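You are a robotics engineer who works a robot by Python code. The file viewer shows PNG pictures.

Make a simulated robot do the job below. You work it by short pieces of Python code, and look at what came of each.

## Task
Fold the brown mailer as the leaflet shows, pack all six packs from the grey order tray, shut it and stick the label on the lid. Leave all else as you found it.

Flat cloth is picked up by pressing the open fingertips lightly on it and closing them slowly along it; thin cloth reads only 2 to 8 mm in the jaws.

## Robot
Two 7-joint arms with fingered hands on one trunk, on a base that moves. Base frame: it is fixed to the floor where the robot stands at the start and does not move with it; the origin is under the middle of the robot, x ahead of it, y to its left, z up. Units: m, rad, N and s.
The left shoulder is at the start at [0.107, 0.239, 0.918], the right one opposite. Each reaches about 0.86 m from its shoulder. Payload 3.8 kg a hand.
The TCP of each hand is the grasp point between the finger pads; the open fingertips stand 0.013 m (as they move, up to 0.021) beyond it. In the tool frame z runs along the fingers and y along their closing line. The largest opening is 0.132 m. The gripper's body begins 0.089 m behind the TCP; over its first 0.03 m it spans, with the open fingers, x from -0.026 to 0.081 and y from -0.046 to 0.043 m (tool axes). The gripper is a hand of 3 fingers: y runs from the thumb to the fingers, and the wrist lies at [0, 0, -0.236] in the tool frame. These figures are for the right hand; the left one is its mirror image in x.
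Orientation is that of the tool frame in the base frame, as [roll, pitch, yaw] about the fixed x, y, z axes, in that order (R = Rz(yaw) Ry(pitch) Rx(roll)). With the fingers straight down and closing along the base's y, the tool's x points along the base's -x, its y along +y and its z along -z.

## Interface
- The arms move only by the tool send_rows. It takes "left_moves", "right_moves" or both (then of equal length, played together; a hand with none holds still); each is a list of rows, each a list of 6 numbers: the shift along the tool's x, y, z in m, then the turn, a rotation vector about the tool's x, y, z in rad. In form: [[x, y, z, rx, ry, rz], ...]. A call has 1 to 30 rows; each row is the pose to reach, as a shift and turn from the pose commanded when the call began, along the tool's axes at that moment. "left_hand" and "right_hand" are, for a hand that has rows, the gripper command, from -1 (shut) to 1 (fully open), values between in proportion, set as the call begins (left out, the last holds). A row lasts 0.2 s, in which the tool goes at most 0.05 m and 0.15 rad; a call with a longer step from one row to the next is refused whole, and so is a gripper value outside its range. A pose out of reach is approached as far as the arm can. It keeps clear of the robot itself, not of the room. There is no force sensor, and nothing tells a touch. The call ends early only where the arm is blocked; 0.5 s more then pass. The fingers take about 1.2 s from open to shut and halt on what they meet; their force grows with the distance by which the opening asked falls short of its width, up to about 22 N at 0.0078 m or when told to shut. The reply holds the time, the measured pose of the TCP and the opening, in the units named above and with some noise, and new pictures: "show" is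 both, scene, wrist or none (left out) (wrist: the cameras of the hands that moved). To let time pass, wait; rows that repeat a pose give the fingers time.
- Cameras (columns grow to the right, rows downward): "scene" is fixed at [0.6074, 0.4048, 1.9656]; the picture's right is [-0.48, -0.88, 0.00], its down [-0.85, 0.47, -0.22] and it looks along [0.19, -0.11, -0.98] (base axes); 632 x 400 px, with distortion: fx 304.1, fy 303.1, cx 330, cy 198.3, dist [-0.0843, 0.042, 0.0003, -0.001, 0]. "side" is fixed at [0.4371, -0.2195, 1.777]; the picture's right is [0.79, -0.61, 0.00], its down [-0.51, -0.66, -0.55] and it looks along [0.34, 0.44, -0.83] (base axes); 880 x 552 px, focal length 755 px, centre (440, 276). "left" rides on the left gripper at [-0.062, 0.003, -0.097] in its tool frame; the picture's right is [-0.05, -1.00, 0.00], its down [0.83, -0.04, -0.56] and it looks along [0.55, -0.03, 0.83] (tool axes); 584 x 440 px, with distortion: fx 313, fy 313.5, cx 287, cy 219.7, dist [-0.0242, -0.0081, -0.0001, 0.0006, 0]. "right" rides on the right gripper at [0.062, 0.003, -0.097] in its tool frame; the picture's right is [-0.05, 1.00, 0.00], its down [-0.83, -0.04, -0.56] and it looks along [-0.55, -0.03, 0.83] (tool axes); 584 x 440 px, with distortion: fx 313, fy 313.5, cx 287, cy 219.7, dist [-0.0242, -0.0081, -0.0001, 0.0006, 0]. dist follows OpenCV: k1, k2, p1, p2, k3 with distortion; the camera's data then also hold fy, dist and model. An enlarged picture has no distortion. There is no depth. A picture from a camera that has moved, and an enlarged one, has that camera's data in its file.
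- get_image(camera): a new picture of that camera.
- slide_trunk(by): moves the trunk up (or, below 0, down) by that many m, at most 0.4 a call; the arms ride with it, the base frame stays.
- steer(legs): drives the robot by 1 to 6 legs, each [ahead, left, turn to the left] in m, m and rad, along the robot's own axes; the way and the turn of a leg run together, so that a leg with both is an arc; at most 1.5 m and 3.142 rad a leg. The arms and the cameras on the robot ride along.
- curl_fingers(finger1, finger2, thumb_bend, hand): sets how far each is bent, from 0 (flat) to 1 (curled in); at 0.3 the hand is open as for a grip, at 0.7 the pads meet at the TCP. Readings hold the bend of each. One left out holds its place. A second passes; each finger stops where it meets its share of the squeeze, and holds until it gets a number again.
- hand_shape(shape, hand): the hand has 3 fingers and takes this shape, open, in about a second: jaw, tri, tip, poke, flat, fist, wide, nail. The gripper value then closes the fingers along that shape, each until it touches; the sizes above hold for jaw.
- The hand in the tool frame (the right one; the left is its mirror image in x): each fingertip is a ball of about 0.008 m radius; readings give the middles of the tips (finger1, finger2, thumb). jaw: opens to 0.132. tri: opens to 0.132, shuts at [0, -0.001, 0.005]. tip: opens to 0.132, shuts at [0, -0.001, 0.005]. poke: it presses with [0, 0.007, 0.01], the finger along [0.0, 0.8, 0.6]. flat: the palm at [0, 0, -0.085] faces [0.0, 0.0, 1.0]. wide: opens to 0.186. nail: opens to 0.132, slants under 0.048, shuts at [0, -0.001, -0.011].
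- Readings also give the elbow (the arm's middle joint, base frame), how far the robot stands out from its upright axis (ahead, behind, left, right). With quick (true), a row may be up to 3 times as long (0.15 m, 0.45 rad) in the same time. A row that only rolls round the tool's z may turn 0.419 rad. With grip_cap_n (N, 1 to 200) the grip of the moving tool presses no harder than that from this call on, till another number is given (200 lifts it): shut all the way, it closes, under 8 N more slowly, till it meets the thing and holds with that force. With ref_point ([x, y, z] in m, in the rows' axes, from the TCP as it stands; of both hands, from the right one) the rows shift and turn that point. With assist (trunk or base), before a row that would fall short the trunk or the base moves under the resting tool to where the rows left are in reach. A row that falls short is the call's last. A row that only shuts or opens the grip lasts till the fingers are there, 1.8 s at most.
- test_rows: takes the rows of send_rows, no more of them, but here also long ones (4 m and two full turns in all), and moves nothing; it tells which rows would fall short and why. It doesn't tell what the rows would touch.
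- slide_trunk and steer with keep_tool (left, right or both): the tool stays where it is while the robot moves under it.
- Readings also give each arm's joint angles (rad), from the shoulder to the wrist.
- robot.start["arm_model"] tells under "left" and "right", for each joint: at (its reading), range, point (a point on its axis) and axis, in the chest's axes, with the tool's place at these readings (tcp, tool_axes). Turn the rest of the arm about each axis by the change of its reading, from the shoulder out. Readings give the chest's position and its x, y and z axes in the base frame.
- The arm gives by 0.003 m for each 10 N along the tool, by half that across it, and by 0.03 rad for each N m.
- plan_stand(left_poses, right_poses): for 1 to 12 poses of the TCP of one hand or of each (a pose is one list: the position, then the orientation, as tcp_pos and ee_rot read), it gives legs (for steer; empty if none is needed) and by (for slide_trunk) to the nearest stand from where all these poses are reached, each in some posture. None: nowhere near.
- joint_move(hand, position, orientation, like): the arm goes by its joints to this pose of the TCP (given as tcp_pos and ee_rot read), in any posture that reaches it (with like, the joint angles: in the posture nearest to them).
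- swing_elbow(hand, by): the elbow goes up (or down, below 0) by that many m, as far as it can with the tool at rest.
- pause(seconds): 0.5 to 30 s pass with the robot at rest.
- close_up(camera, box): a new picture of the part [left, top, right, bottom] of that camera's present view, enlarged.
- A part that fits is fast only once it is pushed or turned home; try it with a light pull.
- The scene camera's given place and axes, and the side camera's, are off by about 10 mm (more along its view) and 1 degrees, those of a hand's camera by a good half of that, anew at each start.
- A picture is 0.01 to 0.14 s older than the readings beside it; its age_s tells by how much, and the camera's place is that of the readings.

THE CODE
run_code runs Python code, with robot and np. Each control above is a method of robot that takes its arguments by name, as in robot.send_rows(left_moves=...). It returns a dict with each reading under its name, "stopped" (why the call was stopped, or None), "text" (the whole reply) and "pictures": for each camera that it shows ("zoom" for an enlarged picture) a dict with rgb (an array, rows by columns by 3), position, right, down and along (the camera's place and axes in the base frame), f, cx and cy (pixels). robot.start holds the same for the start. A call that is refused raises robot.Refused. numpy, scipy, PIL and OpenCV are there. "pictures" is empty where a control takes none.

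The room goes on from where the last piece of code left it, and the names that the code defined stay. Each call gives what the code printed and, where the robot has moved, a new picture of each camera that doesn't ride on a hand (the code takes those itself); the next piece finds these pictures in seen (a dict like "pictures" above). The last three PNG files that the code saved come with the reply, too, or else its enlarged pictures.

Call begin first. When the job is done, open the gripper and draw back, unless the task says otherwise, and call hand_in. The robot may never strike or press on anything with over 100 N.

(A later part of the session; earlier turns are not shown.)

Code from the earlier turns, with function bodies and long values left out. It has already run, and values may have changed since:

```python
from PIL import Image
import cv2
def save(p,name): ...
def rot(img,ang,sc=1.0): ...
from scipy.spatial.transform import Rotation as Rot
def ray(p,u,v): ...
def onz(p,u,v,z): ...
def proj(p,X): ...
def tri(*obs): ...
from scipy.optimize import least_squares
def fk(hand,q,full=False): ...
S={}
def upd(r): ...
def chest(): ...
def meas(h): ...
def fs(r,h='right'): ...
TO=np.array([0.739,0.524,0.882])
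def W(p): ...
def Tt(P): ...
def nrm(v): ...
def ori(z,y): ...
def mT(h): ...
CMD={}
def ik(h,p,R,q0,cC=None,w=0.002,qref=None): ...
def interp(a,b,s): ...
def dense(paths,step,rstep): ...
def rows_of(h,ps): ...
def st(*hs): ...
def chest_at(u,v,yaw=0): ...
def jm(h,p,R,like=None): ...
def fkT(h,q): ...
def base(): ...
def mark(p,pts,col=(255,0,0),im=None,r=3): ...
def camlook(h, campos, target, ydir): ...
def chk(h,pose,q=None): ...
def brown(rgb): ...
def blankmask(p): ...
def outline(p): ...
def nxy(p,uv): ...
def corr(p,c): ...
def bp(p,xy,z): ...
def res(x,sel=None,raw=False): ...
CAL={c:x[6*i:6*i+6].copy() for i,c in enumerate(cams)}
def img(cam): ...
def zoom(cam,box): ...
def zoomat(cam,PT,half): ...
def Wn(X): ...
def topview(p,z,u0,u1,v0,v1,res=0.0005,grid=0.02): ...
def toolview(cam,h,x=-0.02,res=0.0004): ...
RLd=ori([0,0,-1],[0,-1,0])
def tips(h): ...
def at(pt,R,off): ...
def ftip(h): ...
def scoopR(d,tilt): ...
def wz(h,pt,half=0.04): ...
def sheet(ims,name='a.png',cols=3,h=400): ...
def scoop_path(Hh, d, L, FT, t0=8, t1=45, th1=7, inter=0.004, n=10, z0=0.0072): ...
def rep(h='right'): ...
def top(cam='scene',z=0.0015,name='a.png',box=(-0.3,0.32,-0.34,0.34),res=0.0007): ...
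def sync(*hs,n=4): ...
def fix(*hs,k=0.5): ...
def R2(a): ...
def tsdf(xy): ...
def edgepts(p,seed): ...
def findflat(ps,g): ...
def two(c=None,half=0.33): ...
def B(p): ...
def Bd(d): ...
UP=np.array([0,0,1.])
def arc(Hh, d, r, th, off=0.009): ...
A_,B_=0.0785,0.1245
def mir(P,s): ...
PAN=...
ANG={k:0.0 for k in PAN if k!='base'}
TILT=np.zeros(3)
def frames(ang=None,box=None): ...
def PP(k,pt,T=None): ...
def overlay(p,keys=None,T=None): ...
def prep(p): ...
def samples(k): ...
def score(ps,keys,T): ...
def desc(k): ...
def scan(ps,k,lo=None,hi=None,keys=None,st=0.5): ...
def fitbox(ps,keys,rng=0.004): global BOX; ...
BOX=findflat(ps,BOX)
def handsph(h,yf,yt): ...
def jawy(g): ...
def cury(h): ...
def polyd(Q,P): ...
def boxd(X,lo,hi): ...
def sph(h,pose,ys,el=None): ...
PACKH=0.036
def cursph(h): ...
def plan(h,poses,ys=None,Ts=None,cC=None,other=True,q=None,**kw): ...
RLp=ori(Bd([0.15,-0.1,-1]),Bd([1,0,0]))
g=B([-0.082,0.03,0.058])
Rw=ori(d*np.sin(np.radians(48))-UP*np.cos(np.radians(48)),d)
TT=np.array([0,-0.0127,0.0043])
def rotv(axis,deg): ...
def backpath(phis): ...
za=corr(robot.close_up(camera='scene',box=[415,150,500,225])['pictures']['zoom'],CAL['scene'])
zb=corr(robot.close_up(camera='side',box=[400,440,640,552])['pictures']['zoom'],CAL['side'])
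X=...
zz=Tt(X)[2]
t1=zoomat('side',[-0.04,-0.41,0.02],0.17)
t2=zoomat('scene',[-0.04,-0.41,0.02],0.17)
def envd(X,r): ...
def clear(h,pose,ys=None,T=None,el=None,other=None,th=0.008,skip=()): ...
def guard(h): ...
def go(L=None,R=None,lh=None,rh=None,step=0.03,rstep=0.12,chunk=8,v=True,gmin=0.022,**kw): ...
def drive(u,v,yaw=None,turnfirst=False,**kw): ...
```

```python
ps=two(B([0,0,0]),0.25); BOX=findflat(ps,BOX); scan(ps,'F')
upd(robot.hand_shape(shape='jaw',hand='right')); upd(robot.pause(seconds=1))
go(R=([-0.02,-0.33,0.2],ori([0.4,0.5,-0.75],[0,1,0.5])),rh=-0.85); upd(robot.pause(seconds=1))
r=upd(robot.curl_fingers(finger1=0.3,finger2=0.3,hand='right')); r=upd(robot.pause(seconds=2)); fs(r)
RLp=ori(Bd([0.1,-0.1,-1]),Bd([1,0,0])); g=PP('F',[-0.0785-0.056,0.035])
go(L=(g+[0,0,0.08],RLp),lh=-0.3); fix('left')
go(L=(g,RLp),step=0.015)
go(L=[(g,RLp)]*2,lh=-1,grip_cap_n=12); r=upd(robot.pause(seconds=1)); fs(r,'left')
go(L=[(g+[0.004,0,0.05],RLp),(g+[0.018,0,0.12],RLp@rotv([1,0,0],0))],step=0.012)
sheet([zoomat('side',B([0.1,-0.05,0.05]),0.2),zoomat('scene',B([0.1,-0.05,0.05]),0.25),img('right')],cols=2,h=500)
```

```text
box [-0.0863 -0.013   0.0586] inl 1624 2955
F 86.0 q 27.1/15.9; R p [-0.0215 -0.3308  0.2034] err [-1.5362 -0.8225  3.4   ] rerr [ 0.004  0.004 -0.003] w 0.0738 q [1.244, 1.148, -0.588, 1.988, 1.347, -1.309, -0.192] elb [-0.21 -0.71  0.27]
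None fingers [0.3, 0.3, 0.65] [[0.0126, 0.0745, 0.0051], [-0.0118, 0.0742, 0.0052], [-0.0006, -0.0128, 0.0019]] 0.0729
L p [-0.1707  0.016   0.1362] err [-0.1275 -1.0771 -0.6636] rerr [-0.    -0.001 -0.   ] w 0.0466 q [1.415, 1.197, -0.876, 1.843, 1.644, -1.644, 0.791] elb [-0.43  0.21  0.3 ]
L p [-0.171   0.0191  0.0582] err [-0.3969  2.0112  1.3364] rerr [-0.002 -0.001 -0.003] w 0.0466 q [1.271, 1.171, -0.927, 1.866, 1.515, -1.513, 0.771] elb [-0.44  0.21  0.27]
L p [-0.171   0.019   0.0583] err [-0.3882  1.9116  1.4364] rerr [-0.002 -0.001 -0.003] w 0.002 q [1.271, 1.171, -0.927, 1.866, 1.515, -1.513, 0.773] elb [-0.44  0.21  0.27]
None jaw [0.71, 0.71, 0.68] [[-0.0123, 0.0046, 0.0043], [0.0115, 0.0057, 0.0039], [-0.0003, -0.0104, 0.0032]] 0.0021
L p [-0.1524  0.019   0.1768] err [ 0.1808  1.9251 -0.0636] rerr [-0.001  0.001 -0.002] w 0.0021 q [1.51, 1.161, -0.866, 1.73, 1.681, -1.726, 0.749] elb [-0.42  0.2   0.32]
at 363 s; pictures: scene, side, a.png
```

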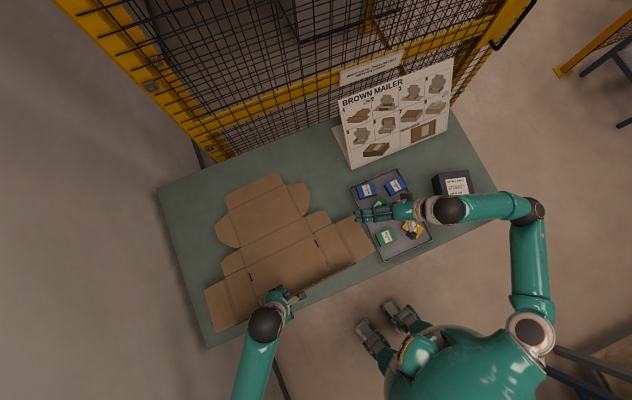

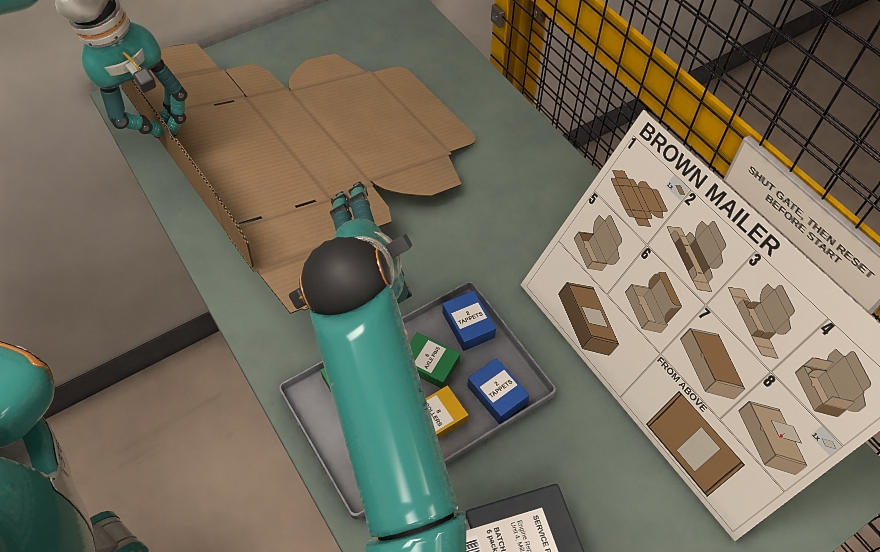

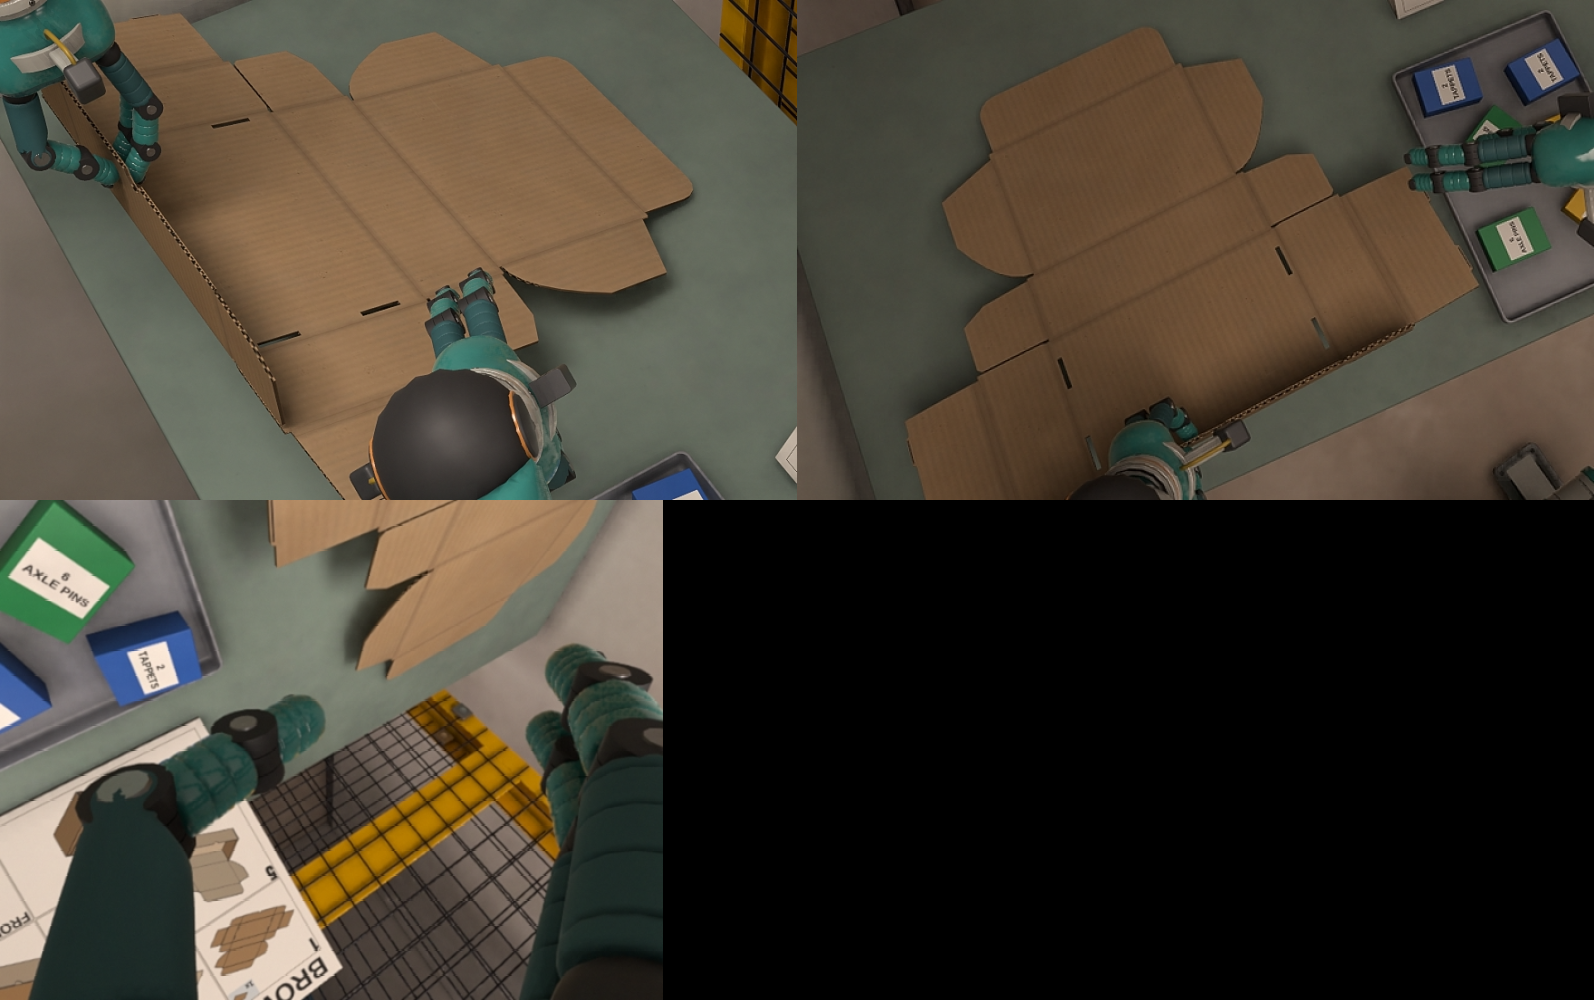

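```python
LAY=[]
def sheet(ims,name='a.png',cols=2,h=500,ov=False):
    global LAY; LAY=[]; src=ims
    ims=[(overlay(i) if ov else i['rgb']) if isinstance(i,dict) else i for i in ims]
    rs=[cv2.resize(i,(int(i.shape[1]*h/i.shape[0]),h),interpolation=cv2.INTER_AREA if i.shape[0]>h else cv2.INTER_CUBIC) for i in ims]
    x=0
    for j,(a,b) in enumerate(zip(ims,rs)):
        if j%cols==0: x=0
        LAY.append((src[j],x,(j//cols)*h,b.shape[1],h,a.shape[1]/b.shape[1],a.shape[0]/h)); x+=b.shape[1]
    rows=[np.hstack(rs[i:i+cols]) for i in range(0,len(rs),cols)]; w=max(r.shape[1] for r in rows)
    Image.fromarray(np.vstack([np.pad(r,((0,0),(0,w-r.shape[1]),(0,0))) for r in rows])).save(name)
def pick(x,y):
    for p,x0,y0,w,h,sx,sy in LAY:
        if x0<=x<x0+w and y0<=y<y0+h: return p,(x-x0+.5)*sx-.5,(y-y0+.5)*sy-.5
def getp(names): return np.array([{'u':BOX[0],'v':BOX[1],'yaw':BOX[2],'roll':TILT[0],'pitch':TILT[1],'z':TILT[2]}[n] if n not in ANG else ANG[n] for n in names])
def setp(names,x):
    for n,a in zip(names,x):
        if n in ANG: ANG[n]=float(a)
        elif n in('u','v','yaw'): BOX[('u','v','yaw').index(n)]=a
        else: TILT[('roll','pitch','z').index(n)]=a
def pscale(names): return np.array([1.5 if n in ANG else 0.002 if n in('u','v','z') else 0.015 for n in names])
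def fitpts(obs,names,w=0.02):
    O=[(k,pt,pick(*xy)) for k,pt,*xys in obs for xy in xys]; x0=getp(names); sc=pscale(names)
    def f(x):
        setp(names,x); T=frames(); r=[]
        for k,pt,(p,u,v) in O:
            o,d=ray(p,u,v); e=W(PP(k,pt,T))-o; r+=list((e-d*(e@d))*1000)
        return np.r_[r,w*(x-x0)/sc]
    s=least_squares(f,x0,x_scale=sc); f(s.x); print(dict(zip(names,np.round(s.x,4).tolist())),'res',np.round(np.linalg.norm(s.fun[:3*len(O)].reshape(-1,3),axis=1),1))
def refine(ps,names,keys=None,it=300):
    from scipy.optimize import minimize
    x0=getp(names); sc=pscale(names); keys=keys or list(PAN)
    def f(x): setp(names,x0+x*sc); return -score(ps,keys,frames())
    n=len(names); r=minimize(f,np.zeros(n),method='Nelder-Mead',options=dict(initial_simplex=np.vstack([np.zeros(n),np.eye(n)]),maxfev=it,xatol=0.05,fatol=0.02)); f(r.x)
    print(dict(zip(names,np.round(getp(names),4).tolist())),round(-r.fun,1))
ps=[zoomat('side',B([0.1,-0.05,0.05]),0.2),zoomat('scene',B([0.1,-0.05,0.05]),0.25),img('right')]
sheet(ps)
fitpts([('base',(0.0415,0.1185),(230,123),(1065,372)),('base',(0.0415,-0.1185),(380,308),(1284,260)),('base',(-0.0415,-0.1185),(281,338),(1320,332)),('lid',(0.1535,0.114),(352,98),(1033,275)),('lid',(0.1535,-0.114),(503,270),(1238,173)),
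 ('wR',(0.275,-0.1775),(666,272),(1243,59)),('wL',(0.275,0.1775),(436,33),(943,204)),('lid',(0.304,0.1145),(502,65),(992,153))],['u','v','yaw','roll','pitch','z','K','lid'])
refine(ps,['u','v','yaw','roll','pitch','z','K','lid','tuck','F'])
sheet(ps,ov=True)
print(PP('wR',[(0.218,-0.1775),(0.275,-0.1775),(0.245,-0.14),(0.175,-0.15)]))
```

```text
{'u': -0.0793, 'v': -0.0143, 'yaw': 0.0588, 'roll': 0.0081, 'pitch': 0.3149, 'z': 0.1002, 'K': 1.7544, 'lid': 2.1457} res [1.  0.4 0.5 0.5 1.2 0.5 2.9 3.  2.8 2.2 1.9 0.7 0.9 1.8 3.  2.1]
{'u': -0.0788, 'v': -0.0125, 'yaw': 0.0602, 'roll': 0.0053, 'pitch': 0.315, 'z': 0.0995, 'K': 1.9459, 'lid': 2.2264, 'tuck': -1.243, 'F': 86.6869} 175.2
[[ 0.1406 -0.1772  0.0391]
 [ 0.1958 -0.1739  0.0254]
 [ 0.1646 -0.1382  0.0328]
 [ 0.0973 -0.1522  0.0496]]
at 363 s; pictures: a.png
```

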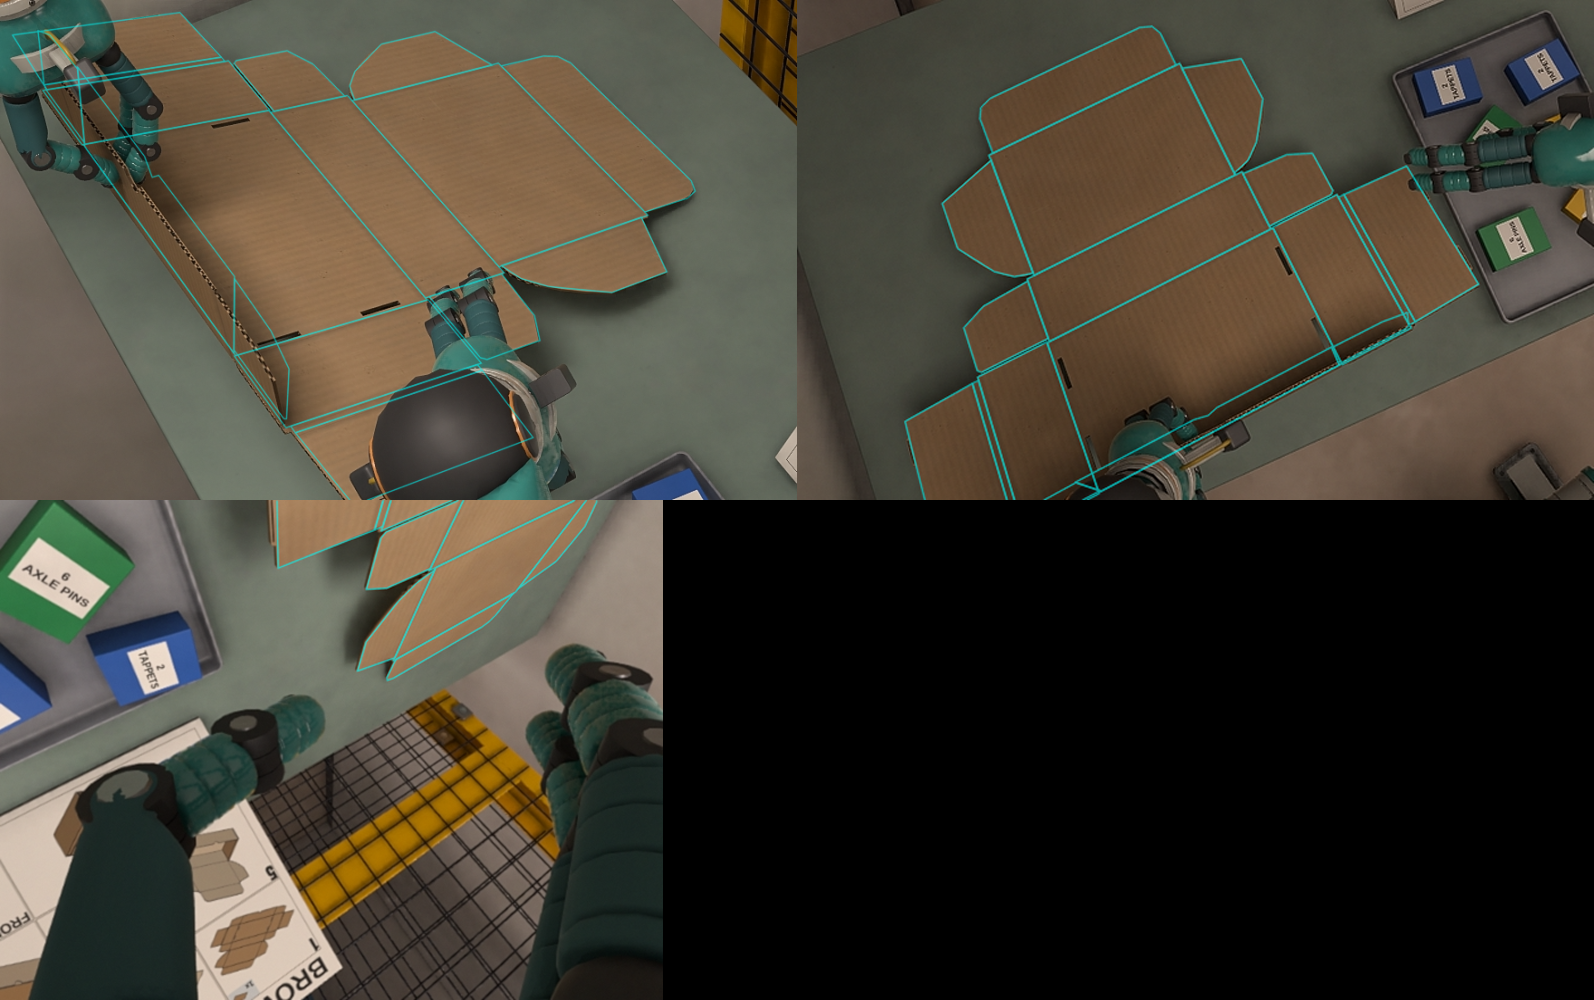

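```python
ANG['F']=76
TT=np.array(S['right_fingertips'][2]); TT[0]=0
d=nrm([0.42,0.9,0]); Rw=ori(d*np.sin(np.radians(46))-UP*np.cos(np.radians(46)),d)
tgt=np.array([0.163,-0.135,0.0125])
pth=[at(tgt-d*0.09+[0,0,0.12],Rw,TT),at(tgt-d*0.08+[0,0,0.04],Rw,TT),at(tgt-d*0.07,Rw,TT),at(tgt-d*0.035,Rw,TT),at(tgt,Rw,TT)]
plan('right',pth,th=0.015)
```

```text
0 [ 0.128 -0.21   0.143] q [ 1.4  0.6 -0.7  1.   1.4 -1.1 -0.4]  el [-0.17 -0.55  0.23] {}
1 [ 0.132 -0.201  0.063] q [ 1.3  0.6 -0.7  1.   1.4 -1.  -0.5]  el [-0.18 -0.53  0.2 ] {}
2 [ 0.137 -0.192  0.023] q [ 1.3  0.5 -0.7  0.8  1.4 -0.9 -0.6]  el [-0.18 -0.52  0.18] {'ttip>table': 3, 'tM>table': 8, 'tD>table': 5}
3 [ 0.151 -0.16   0.023] q [ 1.4  0.3 -0.7  0.5  1.4 -0.9 -0.7]  el [-0.18 -0.46  0.21] {'ttip>table': 3, 'tM>table': 8, 'tD>table': 5, 'tD>wR': 14}
4 [ 0.166 -0.128  0.023] q [ 1.6  0.2 -0.7  0.2  1.6 -0.8 -0.9] E0.014 el [-0.19 -0.4   0.24] {'ttip>table': 3, 'tM>table': 8, 'tD>table': 5, 'ttip>wR': 13, 'tM>wR': 8, 'tP>wR': 3, 'tD>wR': 9}
at 363 s; pictures: none, as the robot has not moved
```

```python
drive(-0.53,-0.305,keep_tool='left')
tgt=np.array([0.158,-0.135,0.0125])
pth=[at(tgt-d*0.09+[0,0,0.12],Rw,TT),at(tgt-d*0.08+[0,0,0.04],Rw,TT),at(tgt-d*0.07,Rw,TT),at(tgt-d*0.035,Rw,TT),at(tgt,Rw,TT)]
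plan('right',pth,th=0.012)
go(R=pth[:2]); fix('right')
go(R=pth[2:],step=0.012)
ps=[zoomat('side',B([0.1,-0.05,0.05]),0.2),zoomat('scene',B([0.1,-0.05,0.05]),0.25),img('right')]
sheet(ps,ov=True); print(tips('right'))
```

```text
stopped None base [-0.5295 -0.3038  0.241 ] [0.573, 0.28, 0.551, 0.549]
L p [-0.1518  0.0179  0.1785] err [0. 0. 0.] rerr [-0.  0.  0.] w 0.0007 q [1.456, 1.265, -0.815, 1.934, 1.742, -1.707, 0.853] elb [-0.4   0.22  0.33]
R p [ 0.0285 -0.3232  0.202 ] err [0. 0. 0.] rerr [-0.  0.  0.] w 0.0728 q [1.243, 1.147, -0.592, 1.988, 1.346, -1.307, -0.197] elb [-0.16 -0.7   0.26]
0 [ 0.123 -0.21   0.143] q [ 1.3  0.7 -0.7  1.4  1.3 -1.1 -0.1]  el [-0.13 -0.59  0.22] {}
1 [ 0.127 -0.201  0.063] q [ 1.2  0.7 -0.7  1.3  1.3 -1.  -0.2]  el [-0.14 -0.58  0.18] {}
2 [ 0.132 -0.192  0.023] q [ 1.2  0.6 -0.7  1.2  1.2 -0.9 -0.3]  el [-0.14 -0.56  0.16] {'ttip>table': 3, 'tM>table': 8, 'tD>table': 5}
3 [ 0.146 -0.16   0.023] q [ 1.3  0.5 -0.7  1.1  1.3 -0.9 -0.3]  el [-0.14 -0.53  0.17] {'ttip>table': 3, 'tM>table': 8, 'tD>table': 5}
4 [ 0.161 -0.128  0.023] q [ 1.3  0.4 -0.7  0.9  1.3 -0.9 -0.4]  el [-0.13 -0.48  0.18] {'ttip>table': 3, 'tM>table': 8, 'tD>table': 5, 'tM>wR': 9, 'tP>wR': 4, 'tD>wR': 10}
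R p [ 0.1253 -0.2013  0.0638] err [-2.0885 -0.6014  0.7726] rerr [0.    0.001 0.001] w 0.0728 q [1.199, 0.672, -0.696, 1.344, 1.251, -1.004, -0.215] elb [-0.14 -0.58  0.18]
R p [ 0.1622 -0.128   0.0221] err [ 1.0523  0.1936 -0.9274] rerr [0.001 0.002 0.002] w 0.0728 q [1.337, 0.394, -0.721, 0.85, 1.271, -0.894, -0.442] elb [-0.13 -0.48  0.18]
[[ 0.1742 -0.0724  0.0722]
 [ 0.1963 -0.0828  0.0718]
 [ 0.1596 -0.1351  0.0116]]
at 371 s; pictures: scene, side, a.png
```

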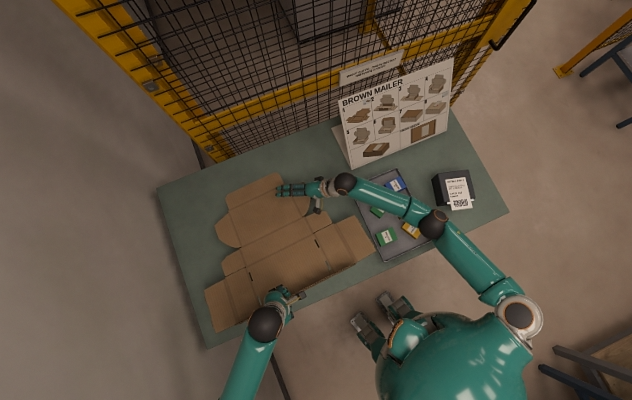

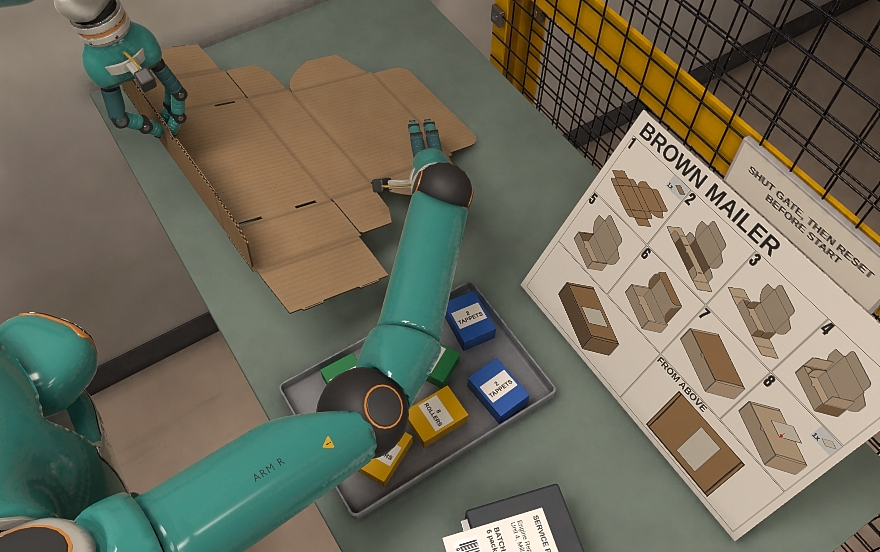

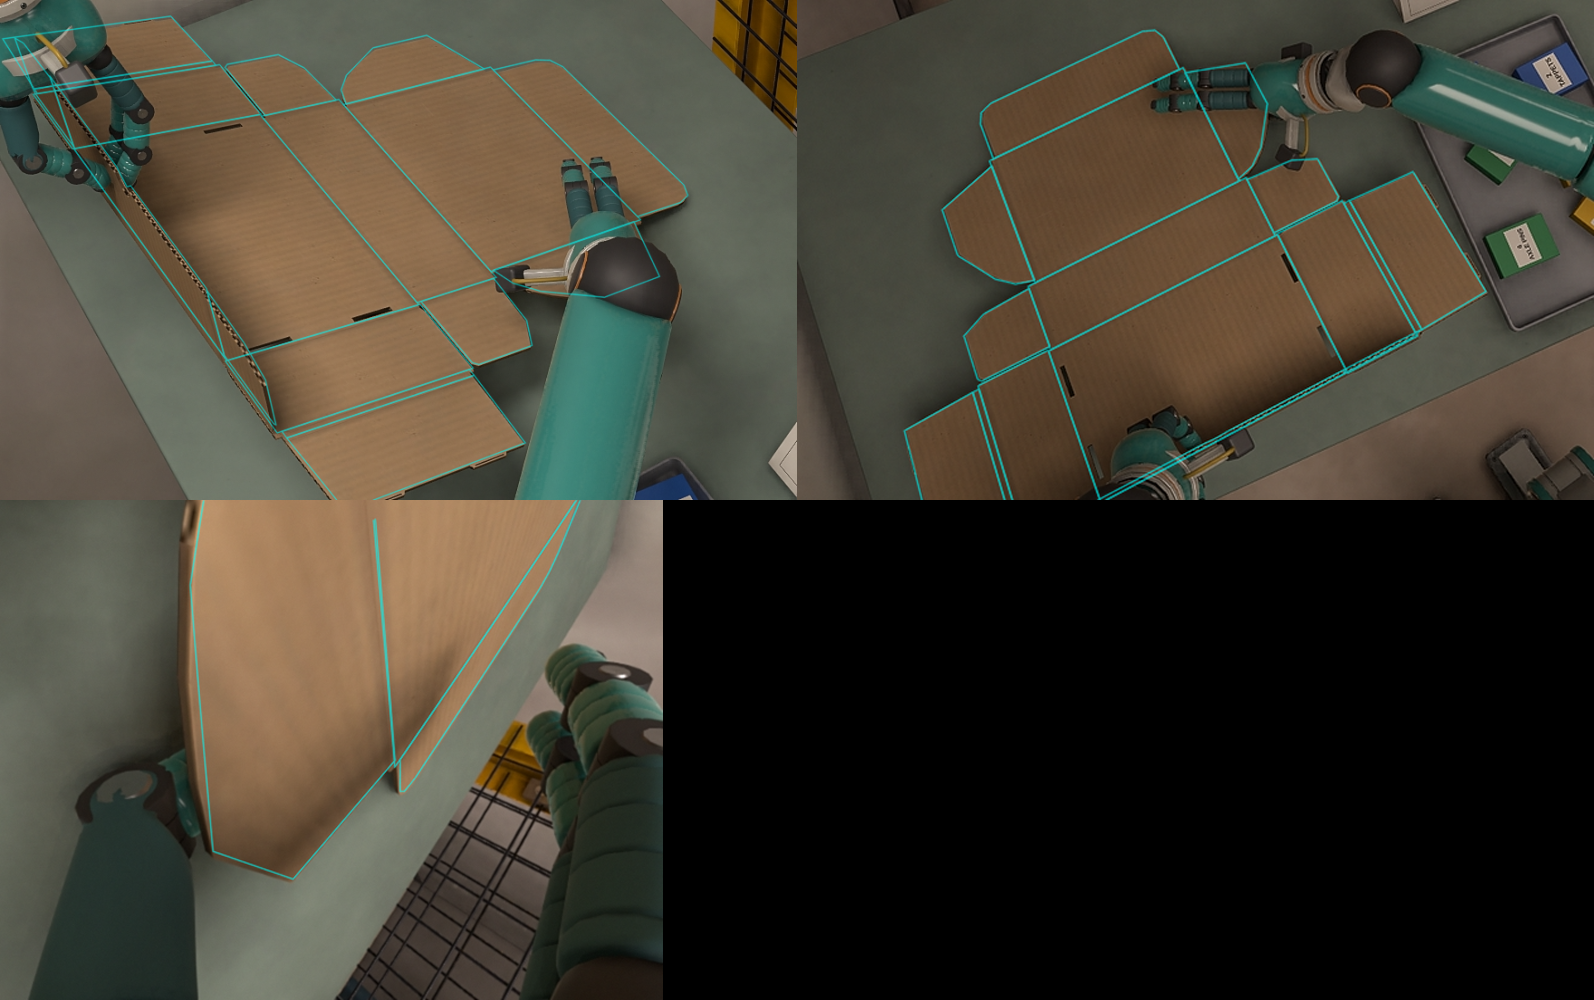

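```python
go(L=[(g+[0.004,0,0.05],RLp),(g+[0,0,0.001],RLp)],step=0.012)
go(L=[CMD['left']]*3,lh=-0.3,v=False); upd(robot.pause(seconds=0.5))
go(L=(g+[0,0,0.07],RLp)); fix('left')
TILT[:]=0; ANG.update(K=0,lid=0,tuck=0,F=86); BOX=np.array([-0.0863,-0.013,0.0586])
ps=[zoomat('side',B([0.1,-0.05,0.05]),0.22),zoomat('scene',B([0.1,-0.05,0.05]),0.25),img('right')]
TILT[:]=[-0.03,-0.03,0.006]
refine(ps,['u','v','yaw','roll','pitch','z','K','lid']); sheet(ps,ov=True)
RLt=ori(Bd([0.42,0,-0.9]),Bd([0,-1,0]))
plan('left',[(B([0.0,0.02,0.012]),RLt)],jawy(1),Ts=[frames({**ANG,'K':132,'lid':-20})],th=0.025)
```

```text
L p [-0.1726  0.0174  0.0588] err [-1.9514  0.2695  0.9364] rerr [-0.001 -0.001 -0.003] w 0.0006 q [1.201, 1.274, -0.888, 2.073, 1.529, -1.491, 0.874] elb [-0.42  0.23  0.27]
L p [-0.173   0.0166  0.1283] err [-2.3887 -0.4713  1.4364] rerr [-0.001 -0.001 -0.001] w 0.0454 q [1.323, 1.302, -0.812, 2.059, 1.672, -1.614, 0.888] elb [-0.42  0.23  0.3 ]
{'u': -0.0833, 'v': -0.0145, 'yaw': 0.0531, 'roll': -0.0573, 'pitch': -0.0294, 'z': 0.0082, 'K': 1.3609, 'lid': -0.4915} 191.9
0 [-0.084  0.005  0.012] q [ 1.3  1.2 -1.2  2.   1.1 -1.2 -0.5]  el [-0.39  0.22  0.27] {'fD>table': 4, 'ttip>table': 0, 'ftip>table': -6, 'tM>table': 24, 'tD>table': 9, 'fM>table': 20, 'fD>base': -9, 'ttip>base': -4, 'ftip>base': -9, 'tM>base': 19, 'tD>base': 4, 'fM>base': 7, 'cam>F': 4, 'palm>F': 22, 'palm>lid': 19, 'dummy>lid': -11, 'wrist>lid': 17, 'wrist>tuck': 9, 'ttip>SL': 21}
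at 377 s; pictures: scene, side, a.png
```

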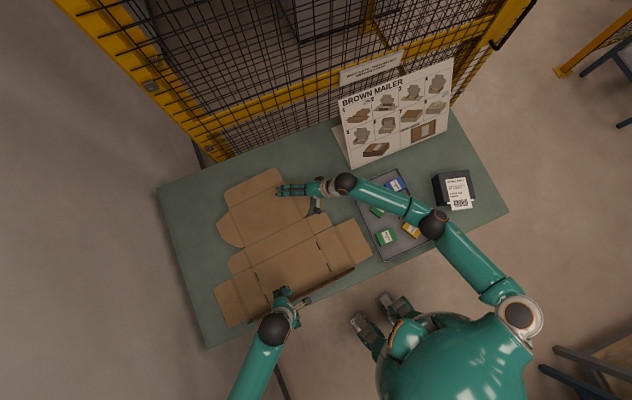

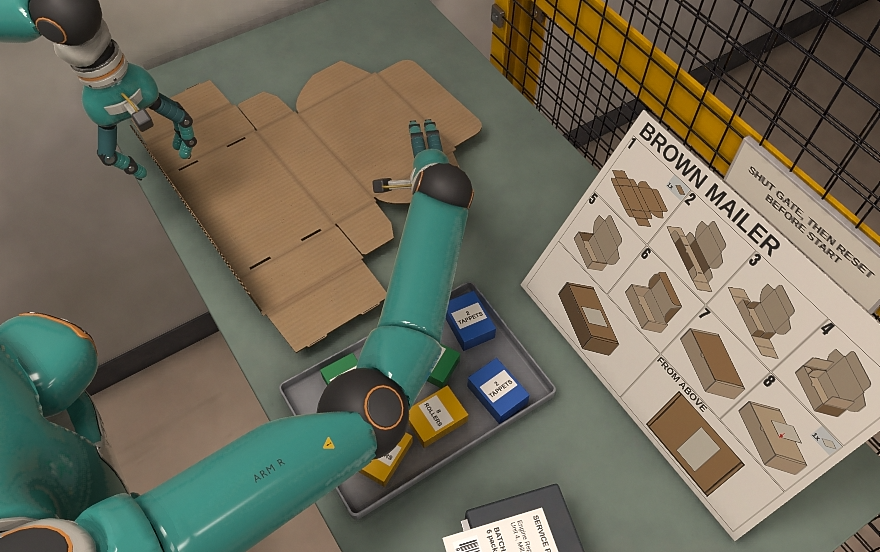

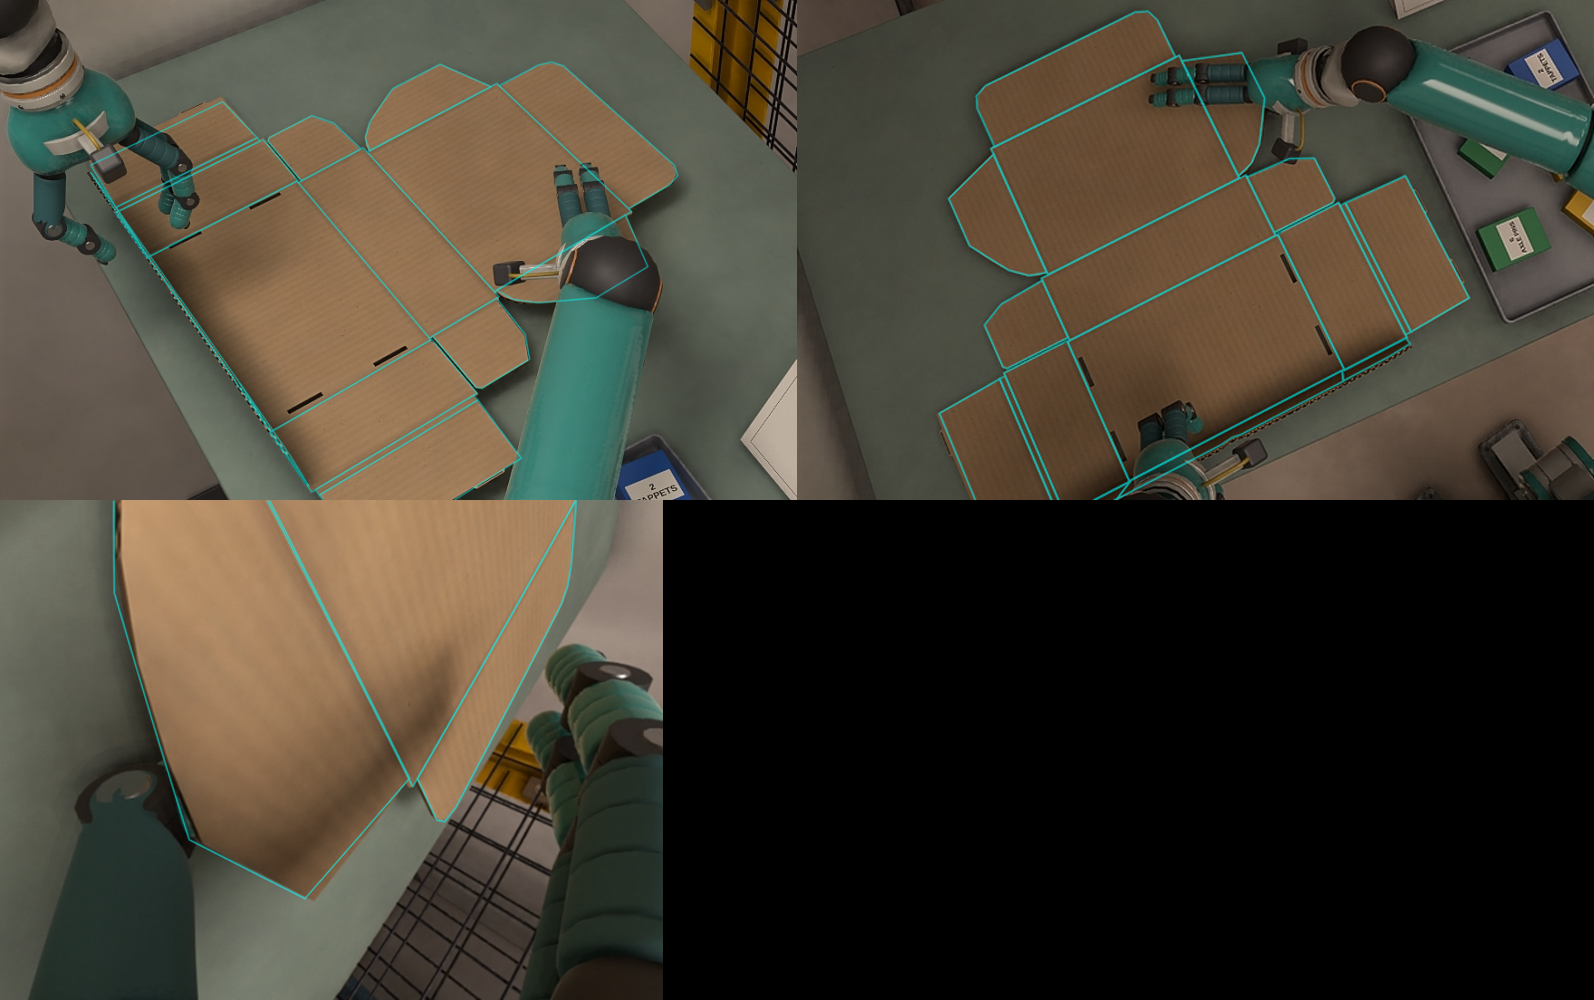

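```python
def tiploc(ys): return np.array([[.012,ys[0],.005],[-.012,ys[0],.005],[0,ys[1],.004]])
def pin(pt,z,y,ys,zc=0.0095):
    R=ori(z,y); t=tiploc(ys)
    for i in range(3):
        w=t@R.T; dz=min(w[0,2],w[1,2])-w[2,2]; R=R@rotv([1,0,0],np.degrees(dz/(ys[0]-ys[1]))*(-1 if R[2,2]>0 else 1))
    w=t@R.T; p=np.array([pt[0],pt[1],zc-w[:,2].min()]); p[:2]-=w[:,:2].mean(0)*0
    return p,R
def up(pose,dz): return (pose[0]+(np.array([0,0,dz]) if np.isscalar(dz) else np.array(dz)),pose[1])
TILT[:]=0; ANG.update(K=0,lid=0)
PL=pin(B([-0.012,0.015,0]),Bd([0.36,0,-0.93]),Bd([0,-1,0]),jawy(1)); print(PL[0]+tiploc(jawy(1))@PL[1].T)
plan('left',[up(PL,0.12),up(PL,0.06),up(PL,0.03),PL],jawy(1),th=0.015,skip=('table','base'))
plan('left',[PL],jawy(1),Ts=[frames({**ANG,'K':132,'lid':-20})],th=0.025,skip=('table','base'))
def backpath(phis,vv=-0.135,r=0.166):
    out=[];Ts=[]
    for ph in phis:
        c=arc(B([A_,vv,0.001]),Bd([-1,0,0]),r,ph)
        s=np.clip((ph-8)/110,0,1)
        z=nrm(np.interp(s,[0,.5,1],[0.33,0.55,0.52])*Bd([1,0,0])+np.interp(s,[0,.5,1],[0.64,0.76,0.83])*Bd([0,1,0])+np.interp(s,[0,.5,1],[-0.69,-0.36,-0.2])*UP)
        lag=min(22,ph*1.0); th=ph+0.59*lag; a=np.radians(th-lag); n=Bd([-np.sin(a),0,np.cos(a)])
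        out.append(at(c,ori(z,n),TT)); Ts.append(frames({**ANG,'K':th,'lid':-lag}))
    return out,Ts
ps_,Ts=backpath([8,20,40,60,80,100,118]); print(CMD['right'][0],Rot.from_matrix(CMD['right'][1].T@ps_[0][1]).as_rotvec())
plan('right',ps_,Ts=Ts,other=sph('left',PL,jawy(1)),th=0.02,skip=('wR',))
```

```text
[[-0.0802 -0.0736  0.0182]
 [-0.1025 -0.0748  0.0095]
 [-0.0976  0.0746  0.0095]]
0 [-0.096 -0.     0.136] q [ 1.4  1.2 -0.9  2.   1.4 -1.5 -0.6]  el [-0.39  0.22  0.31] {}
1 [-0.096 -0.     0.076] q [ 1.3  1.2 -1.   2.1  1.3 -1.4 -0.6]  el [-0.39  0.22  0.28] {}
2 [-0.096 -0.     0.046] q [ 1.3  1.2 -1.   2.   1.2 -1.3 -0.6]  el [-0.39  0.22  0.27] {}
3 [-0.096 -0.     0.016] q [ 1.2  1.1 -1.1  2.   1.1 -1.3 -0.6]  el [-0.39  0.22  0.25] {}
0 [-0.096 -0.     0.016] q [ 1.3  1.2 -1.1  2.   1.2 -1.2 -0.6]  el [-0.39  0.22  0.27] {'cam>F': 18, 'fP>F': 23, 'palm>lid': 22, 'dummy>lid': -8, 'wrist>lid': 18, 'wrist>tuck': 7}
[ 0.1612 -0.1282  0.023 ] [-0.0044  0.0096 -0.1145]
0 [ 0.169 -0.129  0.026] q [ 1.4  0.4 -0.7  0.8  1.3 -0.9 -0.6]  el [-0.13 -0.47  0.19] {'ttip>table': 6, 'tM>table': 11, 'tD>table': 8, 'ttip>lid': 13}
1 [ 0.161 -0.13   0.06 ] q [ 1.3  0.5 -0.7  1.   1.2 -0.9 -0.6]  el [-0.13 -0.5   0.18] {'ttip>lid': 13}
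2 [ 0.13  -0.131  0.111] q [ 1.2  0.6 -0.7  1.4  1.1 -0.8 -0.6]  el [-0.14 -0.55  0.17] {'ttip>lid': 13}
3 [ 0.084 -0.134  0.147] q [ 1.1  0.7 -0.7  1.7  0.8 -0.7 -0.6]  el [-0.15 -0.58  0.16] {'ttip>lid': 13}
4 [ 0.029 -0.138  0.166] q [ 1.1  0.7 -0.8  1.9  0.6 -0.7 -0.8]  el [-0.15 -0.61  0.16] {'ttip>lid': 13}
5 [-0.03  -0.142  0.164] q [ 1.1  0.8 -0.9  2.1  0.4 -0.8 -0.9]  el [-0.16 -0.63  0.16] {'ttip>lid': 13}
6 [-0.079 -0.146  0.146] q [ 1.   0.8 -0.9  2.3  0.1 -0.8 -1. ]  el [-0.17 -0.64  0.14] {'ttip>lid': 13}
at 377 s; pictures: none, as the robot has not moved
```

```python
go(L=up(PL,0.11),lh=1.0); upd(robot.pause(seconds=0.5)); fix('left')
go(L=up(PL,0.03),step=0.02,v=False); fix('left')
go(L=up(PL,-0.004),step=0.006)
ps_,Ts=backpath(np.arange(10,51,5)); go(R=ps_,chunk=5); print(S['right_fingertips'])
a=[zoomat('side',B([0.1,-0.05,0.05]),0.22),img('right')]
ps_,Ts=backpath(np.arange(55,86,5)); go(R=ps_,chunk=4); print(S['right_fingertips'])
ANG.update(K=95,lid=-20)
sheet(a+[zoomat('side',B([0.05,-0.0,0.1]),0.25),zoomat('scene',B([0.05,-0.0,0.1]),0.25),img('right'),img('left')])
```

```text
L p [-0.0957  0.0004  0.125 ] err [ 0.3676  0.5773 -0.878 ] rerr [ 0.002 -0.004  0.002] w 0.1321 q [1.379, 1.197, -0.901, 2.044, 1.358, -1.485, -0.621] elb [-0.39  0.22  0.3 ]
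L p [-0.0962 -0.0009  0.0144] err [-0.1259 -0.6703  2.522 ] rerr [ 0.005 -0.004  0.002] w 0.1321 q [1.204, 1.136, -1.028, 2.035, 1.117, -1.316, -0.585] elb [-0.39  0.22  0.24]
R p [ 0.1099 -0.1336  0.1304] err [ 1.0288 -1.1011 -0.7056] rerr [ 0.001 -0.001 -0.002] w 0.0752 q [1.21, 0.656, -0.775, 1.527, 0.948, -0.716, -0.597] elb [-0.14 -0.57  0.17]
[[0.0126, 0.0745, 0.0051], [-0.0118, 0.0742, 0.0052], [-0.0001, -0.015, 0.0009]]
R p [ 0.0148 -0.1381  0.1677] err [0.7613 0.4444 0.4999] rerr [ 0.001 -0.     0.001] w 0.0749 q [1.14, 0.796, -0.857, 1.972, 0.527, -0.717, -0.738] elb [-0.15 -0.62  0.18]
[[0.0126, 0.0745, 0.0051], [-0.0118, 0.0742, 0.0052], [-0.0001, -0.015, 0.0009]]
at 389 s; pictures: scene, side, a.png
```

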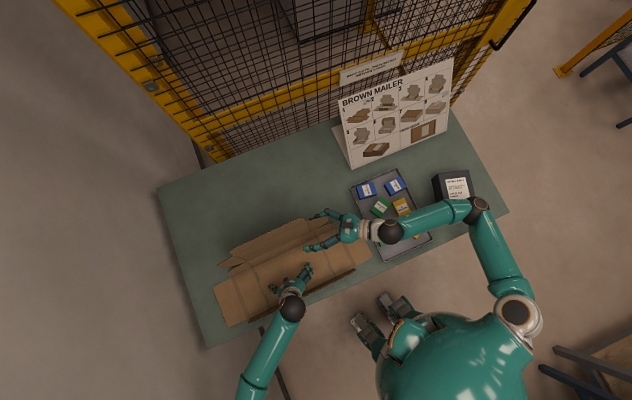

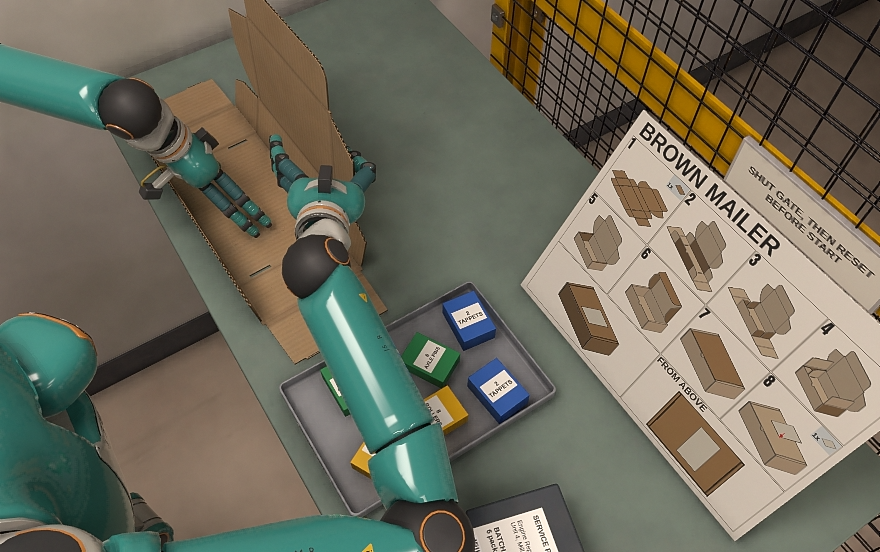

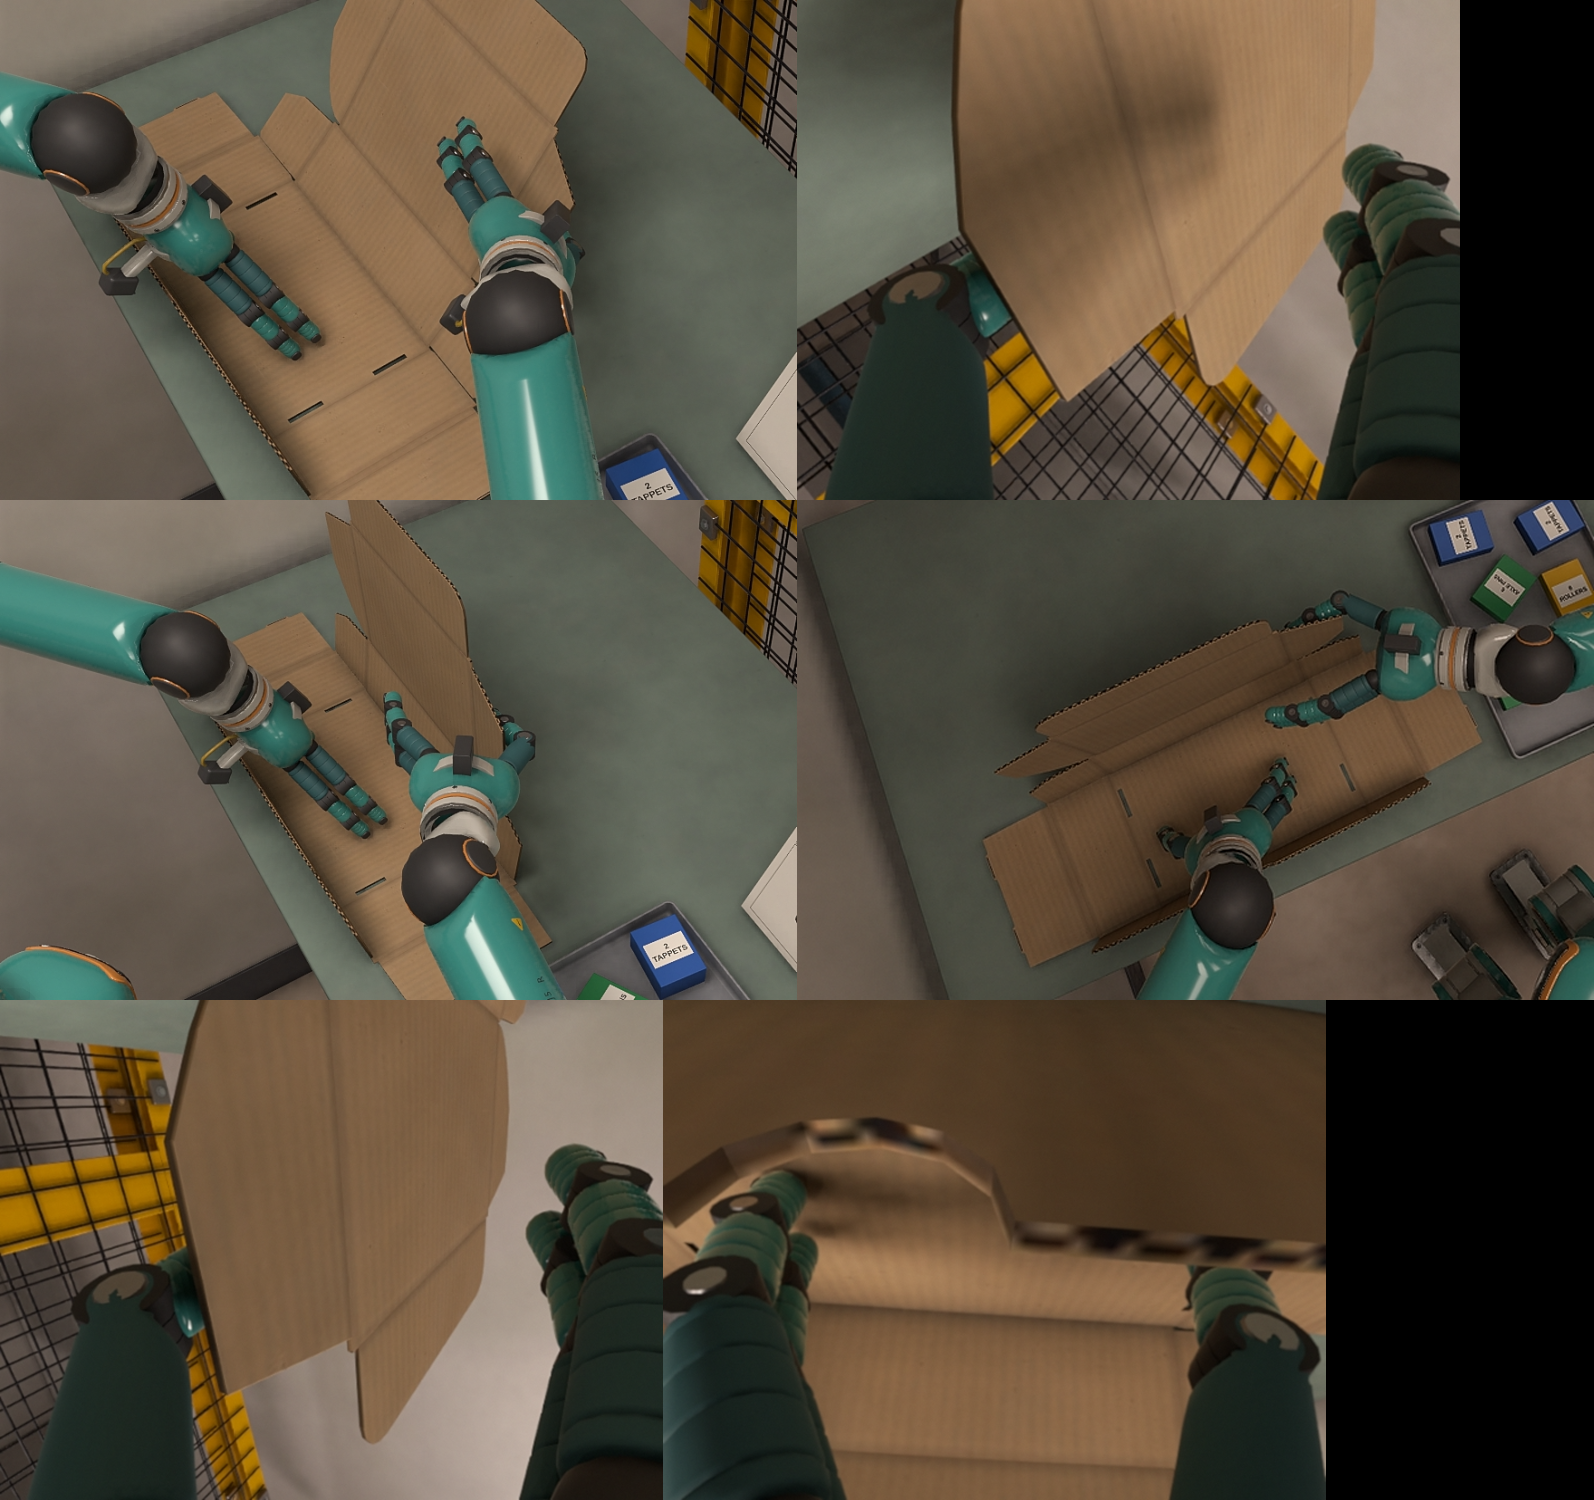

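```python
def scan2(ps,k1,r1,k2,r2,keys,st=1.5):
    best=(-1,)
    for a in np.arange(r1[0],r1[1]+.1,st):
        for b in np.arange(r2[0],r2[1]+.1,st):
            s=score(ps,keys,frames({**ANG,k1:a,k2:b}))
            if s>best[0]: best=(s,a,b)
    ANG[k1],ANG[k2]=float(best[1]),float(best[2]); print(k1,k2,best)
FLATK=['base','SL','TL','IL','SR','TR','IR']
def look3(): return [zoomat('side',B([0.03,-0.0,0.1]),0.25),zoomat('scene',B([0.03,-0.0,0.1]),0.25),img('right')]
ps=look3(); fitbox(ps[:2],FLATK)
scan2(ps,'K',(80,110),'lid',(-35,0),desc('K')); refine(ps,['K','lid','wR','tuck'],desc('K'))
ps_,Ts=backpath(np.arange(90,111,5)); go(R=ps_,chunk=3); print(S['right_fingertips'])
ps=look3(); fitbox(ps[:2],FLATK)
scan2(ps,'K',(105,135),'lid',(-35,0),desc('K')); refine(ps,['K','lid','wR','tuck'],desc('K'))
sheet(ps,ov=True)
```

```text
BOX [-0.0845 -0.0129  0.0333] 49.5
K lid (np.float64(26.960464905428932), np.float64(98.0), np.float64(-2.0))
{'K': 98.4112, 'lid': -2.3734, 'wR': 0.6792, 'tuck': 0.0186} 32.1
R p [-0.0587 -0.145   0.1552] err [ 2.9037 -1.7971 -0.9885] rerr [-0.003 -0.003 -0.001] w 0.0747 q [1.07, 0.826, -0.962, 2.218, 0.182, -0.801, -0.892] elb [-0.16 -0.64  0.16]
[[0.0126, 0.0745, 0.0051], [-0.0118, 0.0742, 0.0052], [-0.0001, -0.015, 0.0009]]
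BOX [-0.0868 -0.0146  0.0256] 46.9
K lid (np.float64(51.977393505982135), np.float64(117.0), np.float64(-11.0))
{'K': 117.1869, 'lid': -11.3334, 'wR': 1.5349, 'tuck': 0.3756} 53.0
at 391 s; pictures: scene, side, a.png
```

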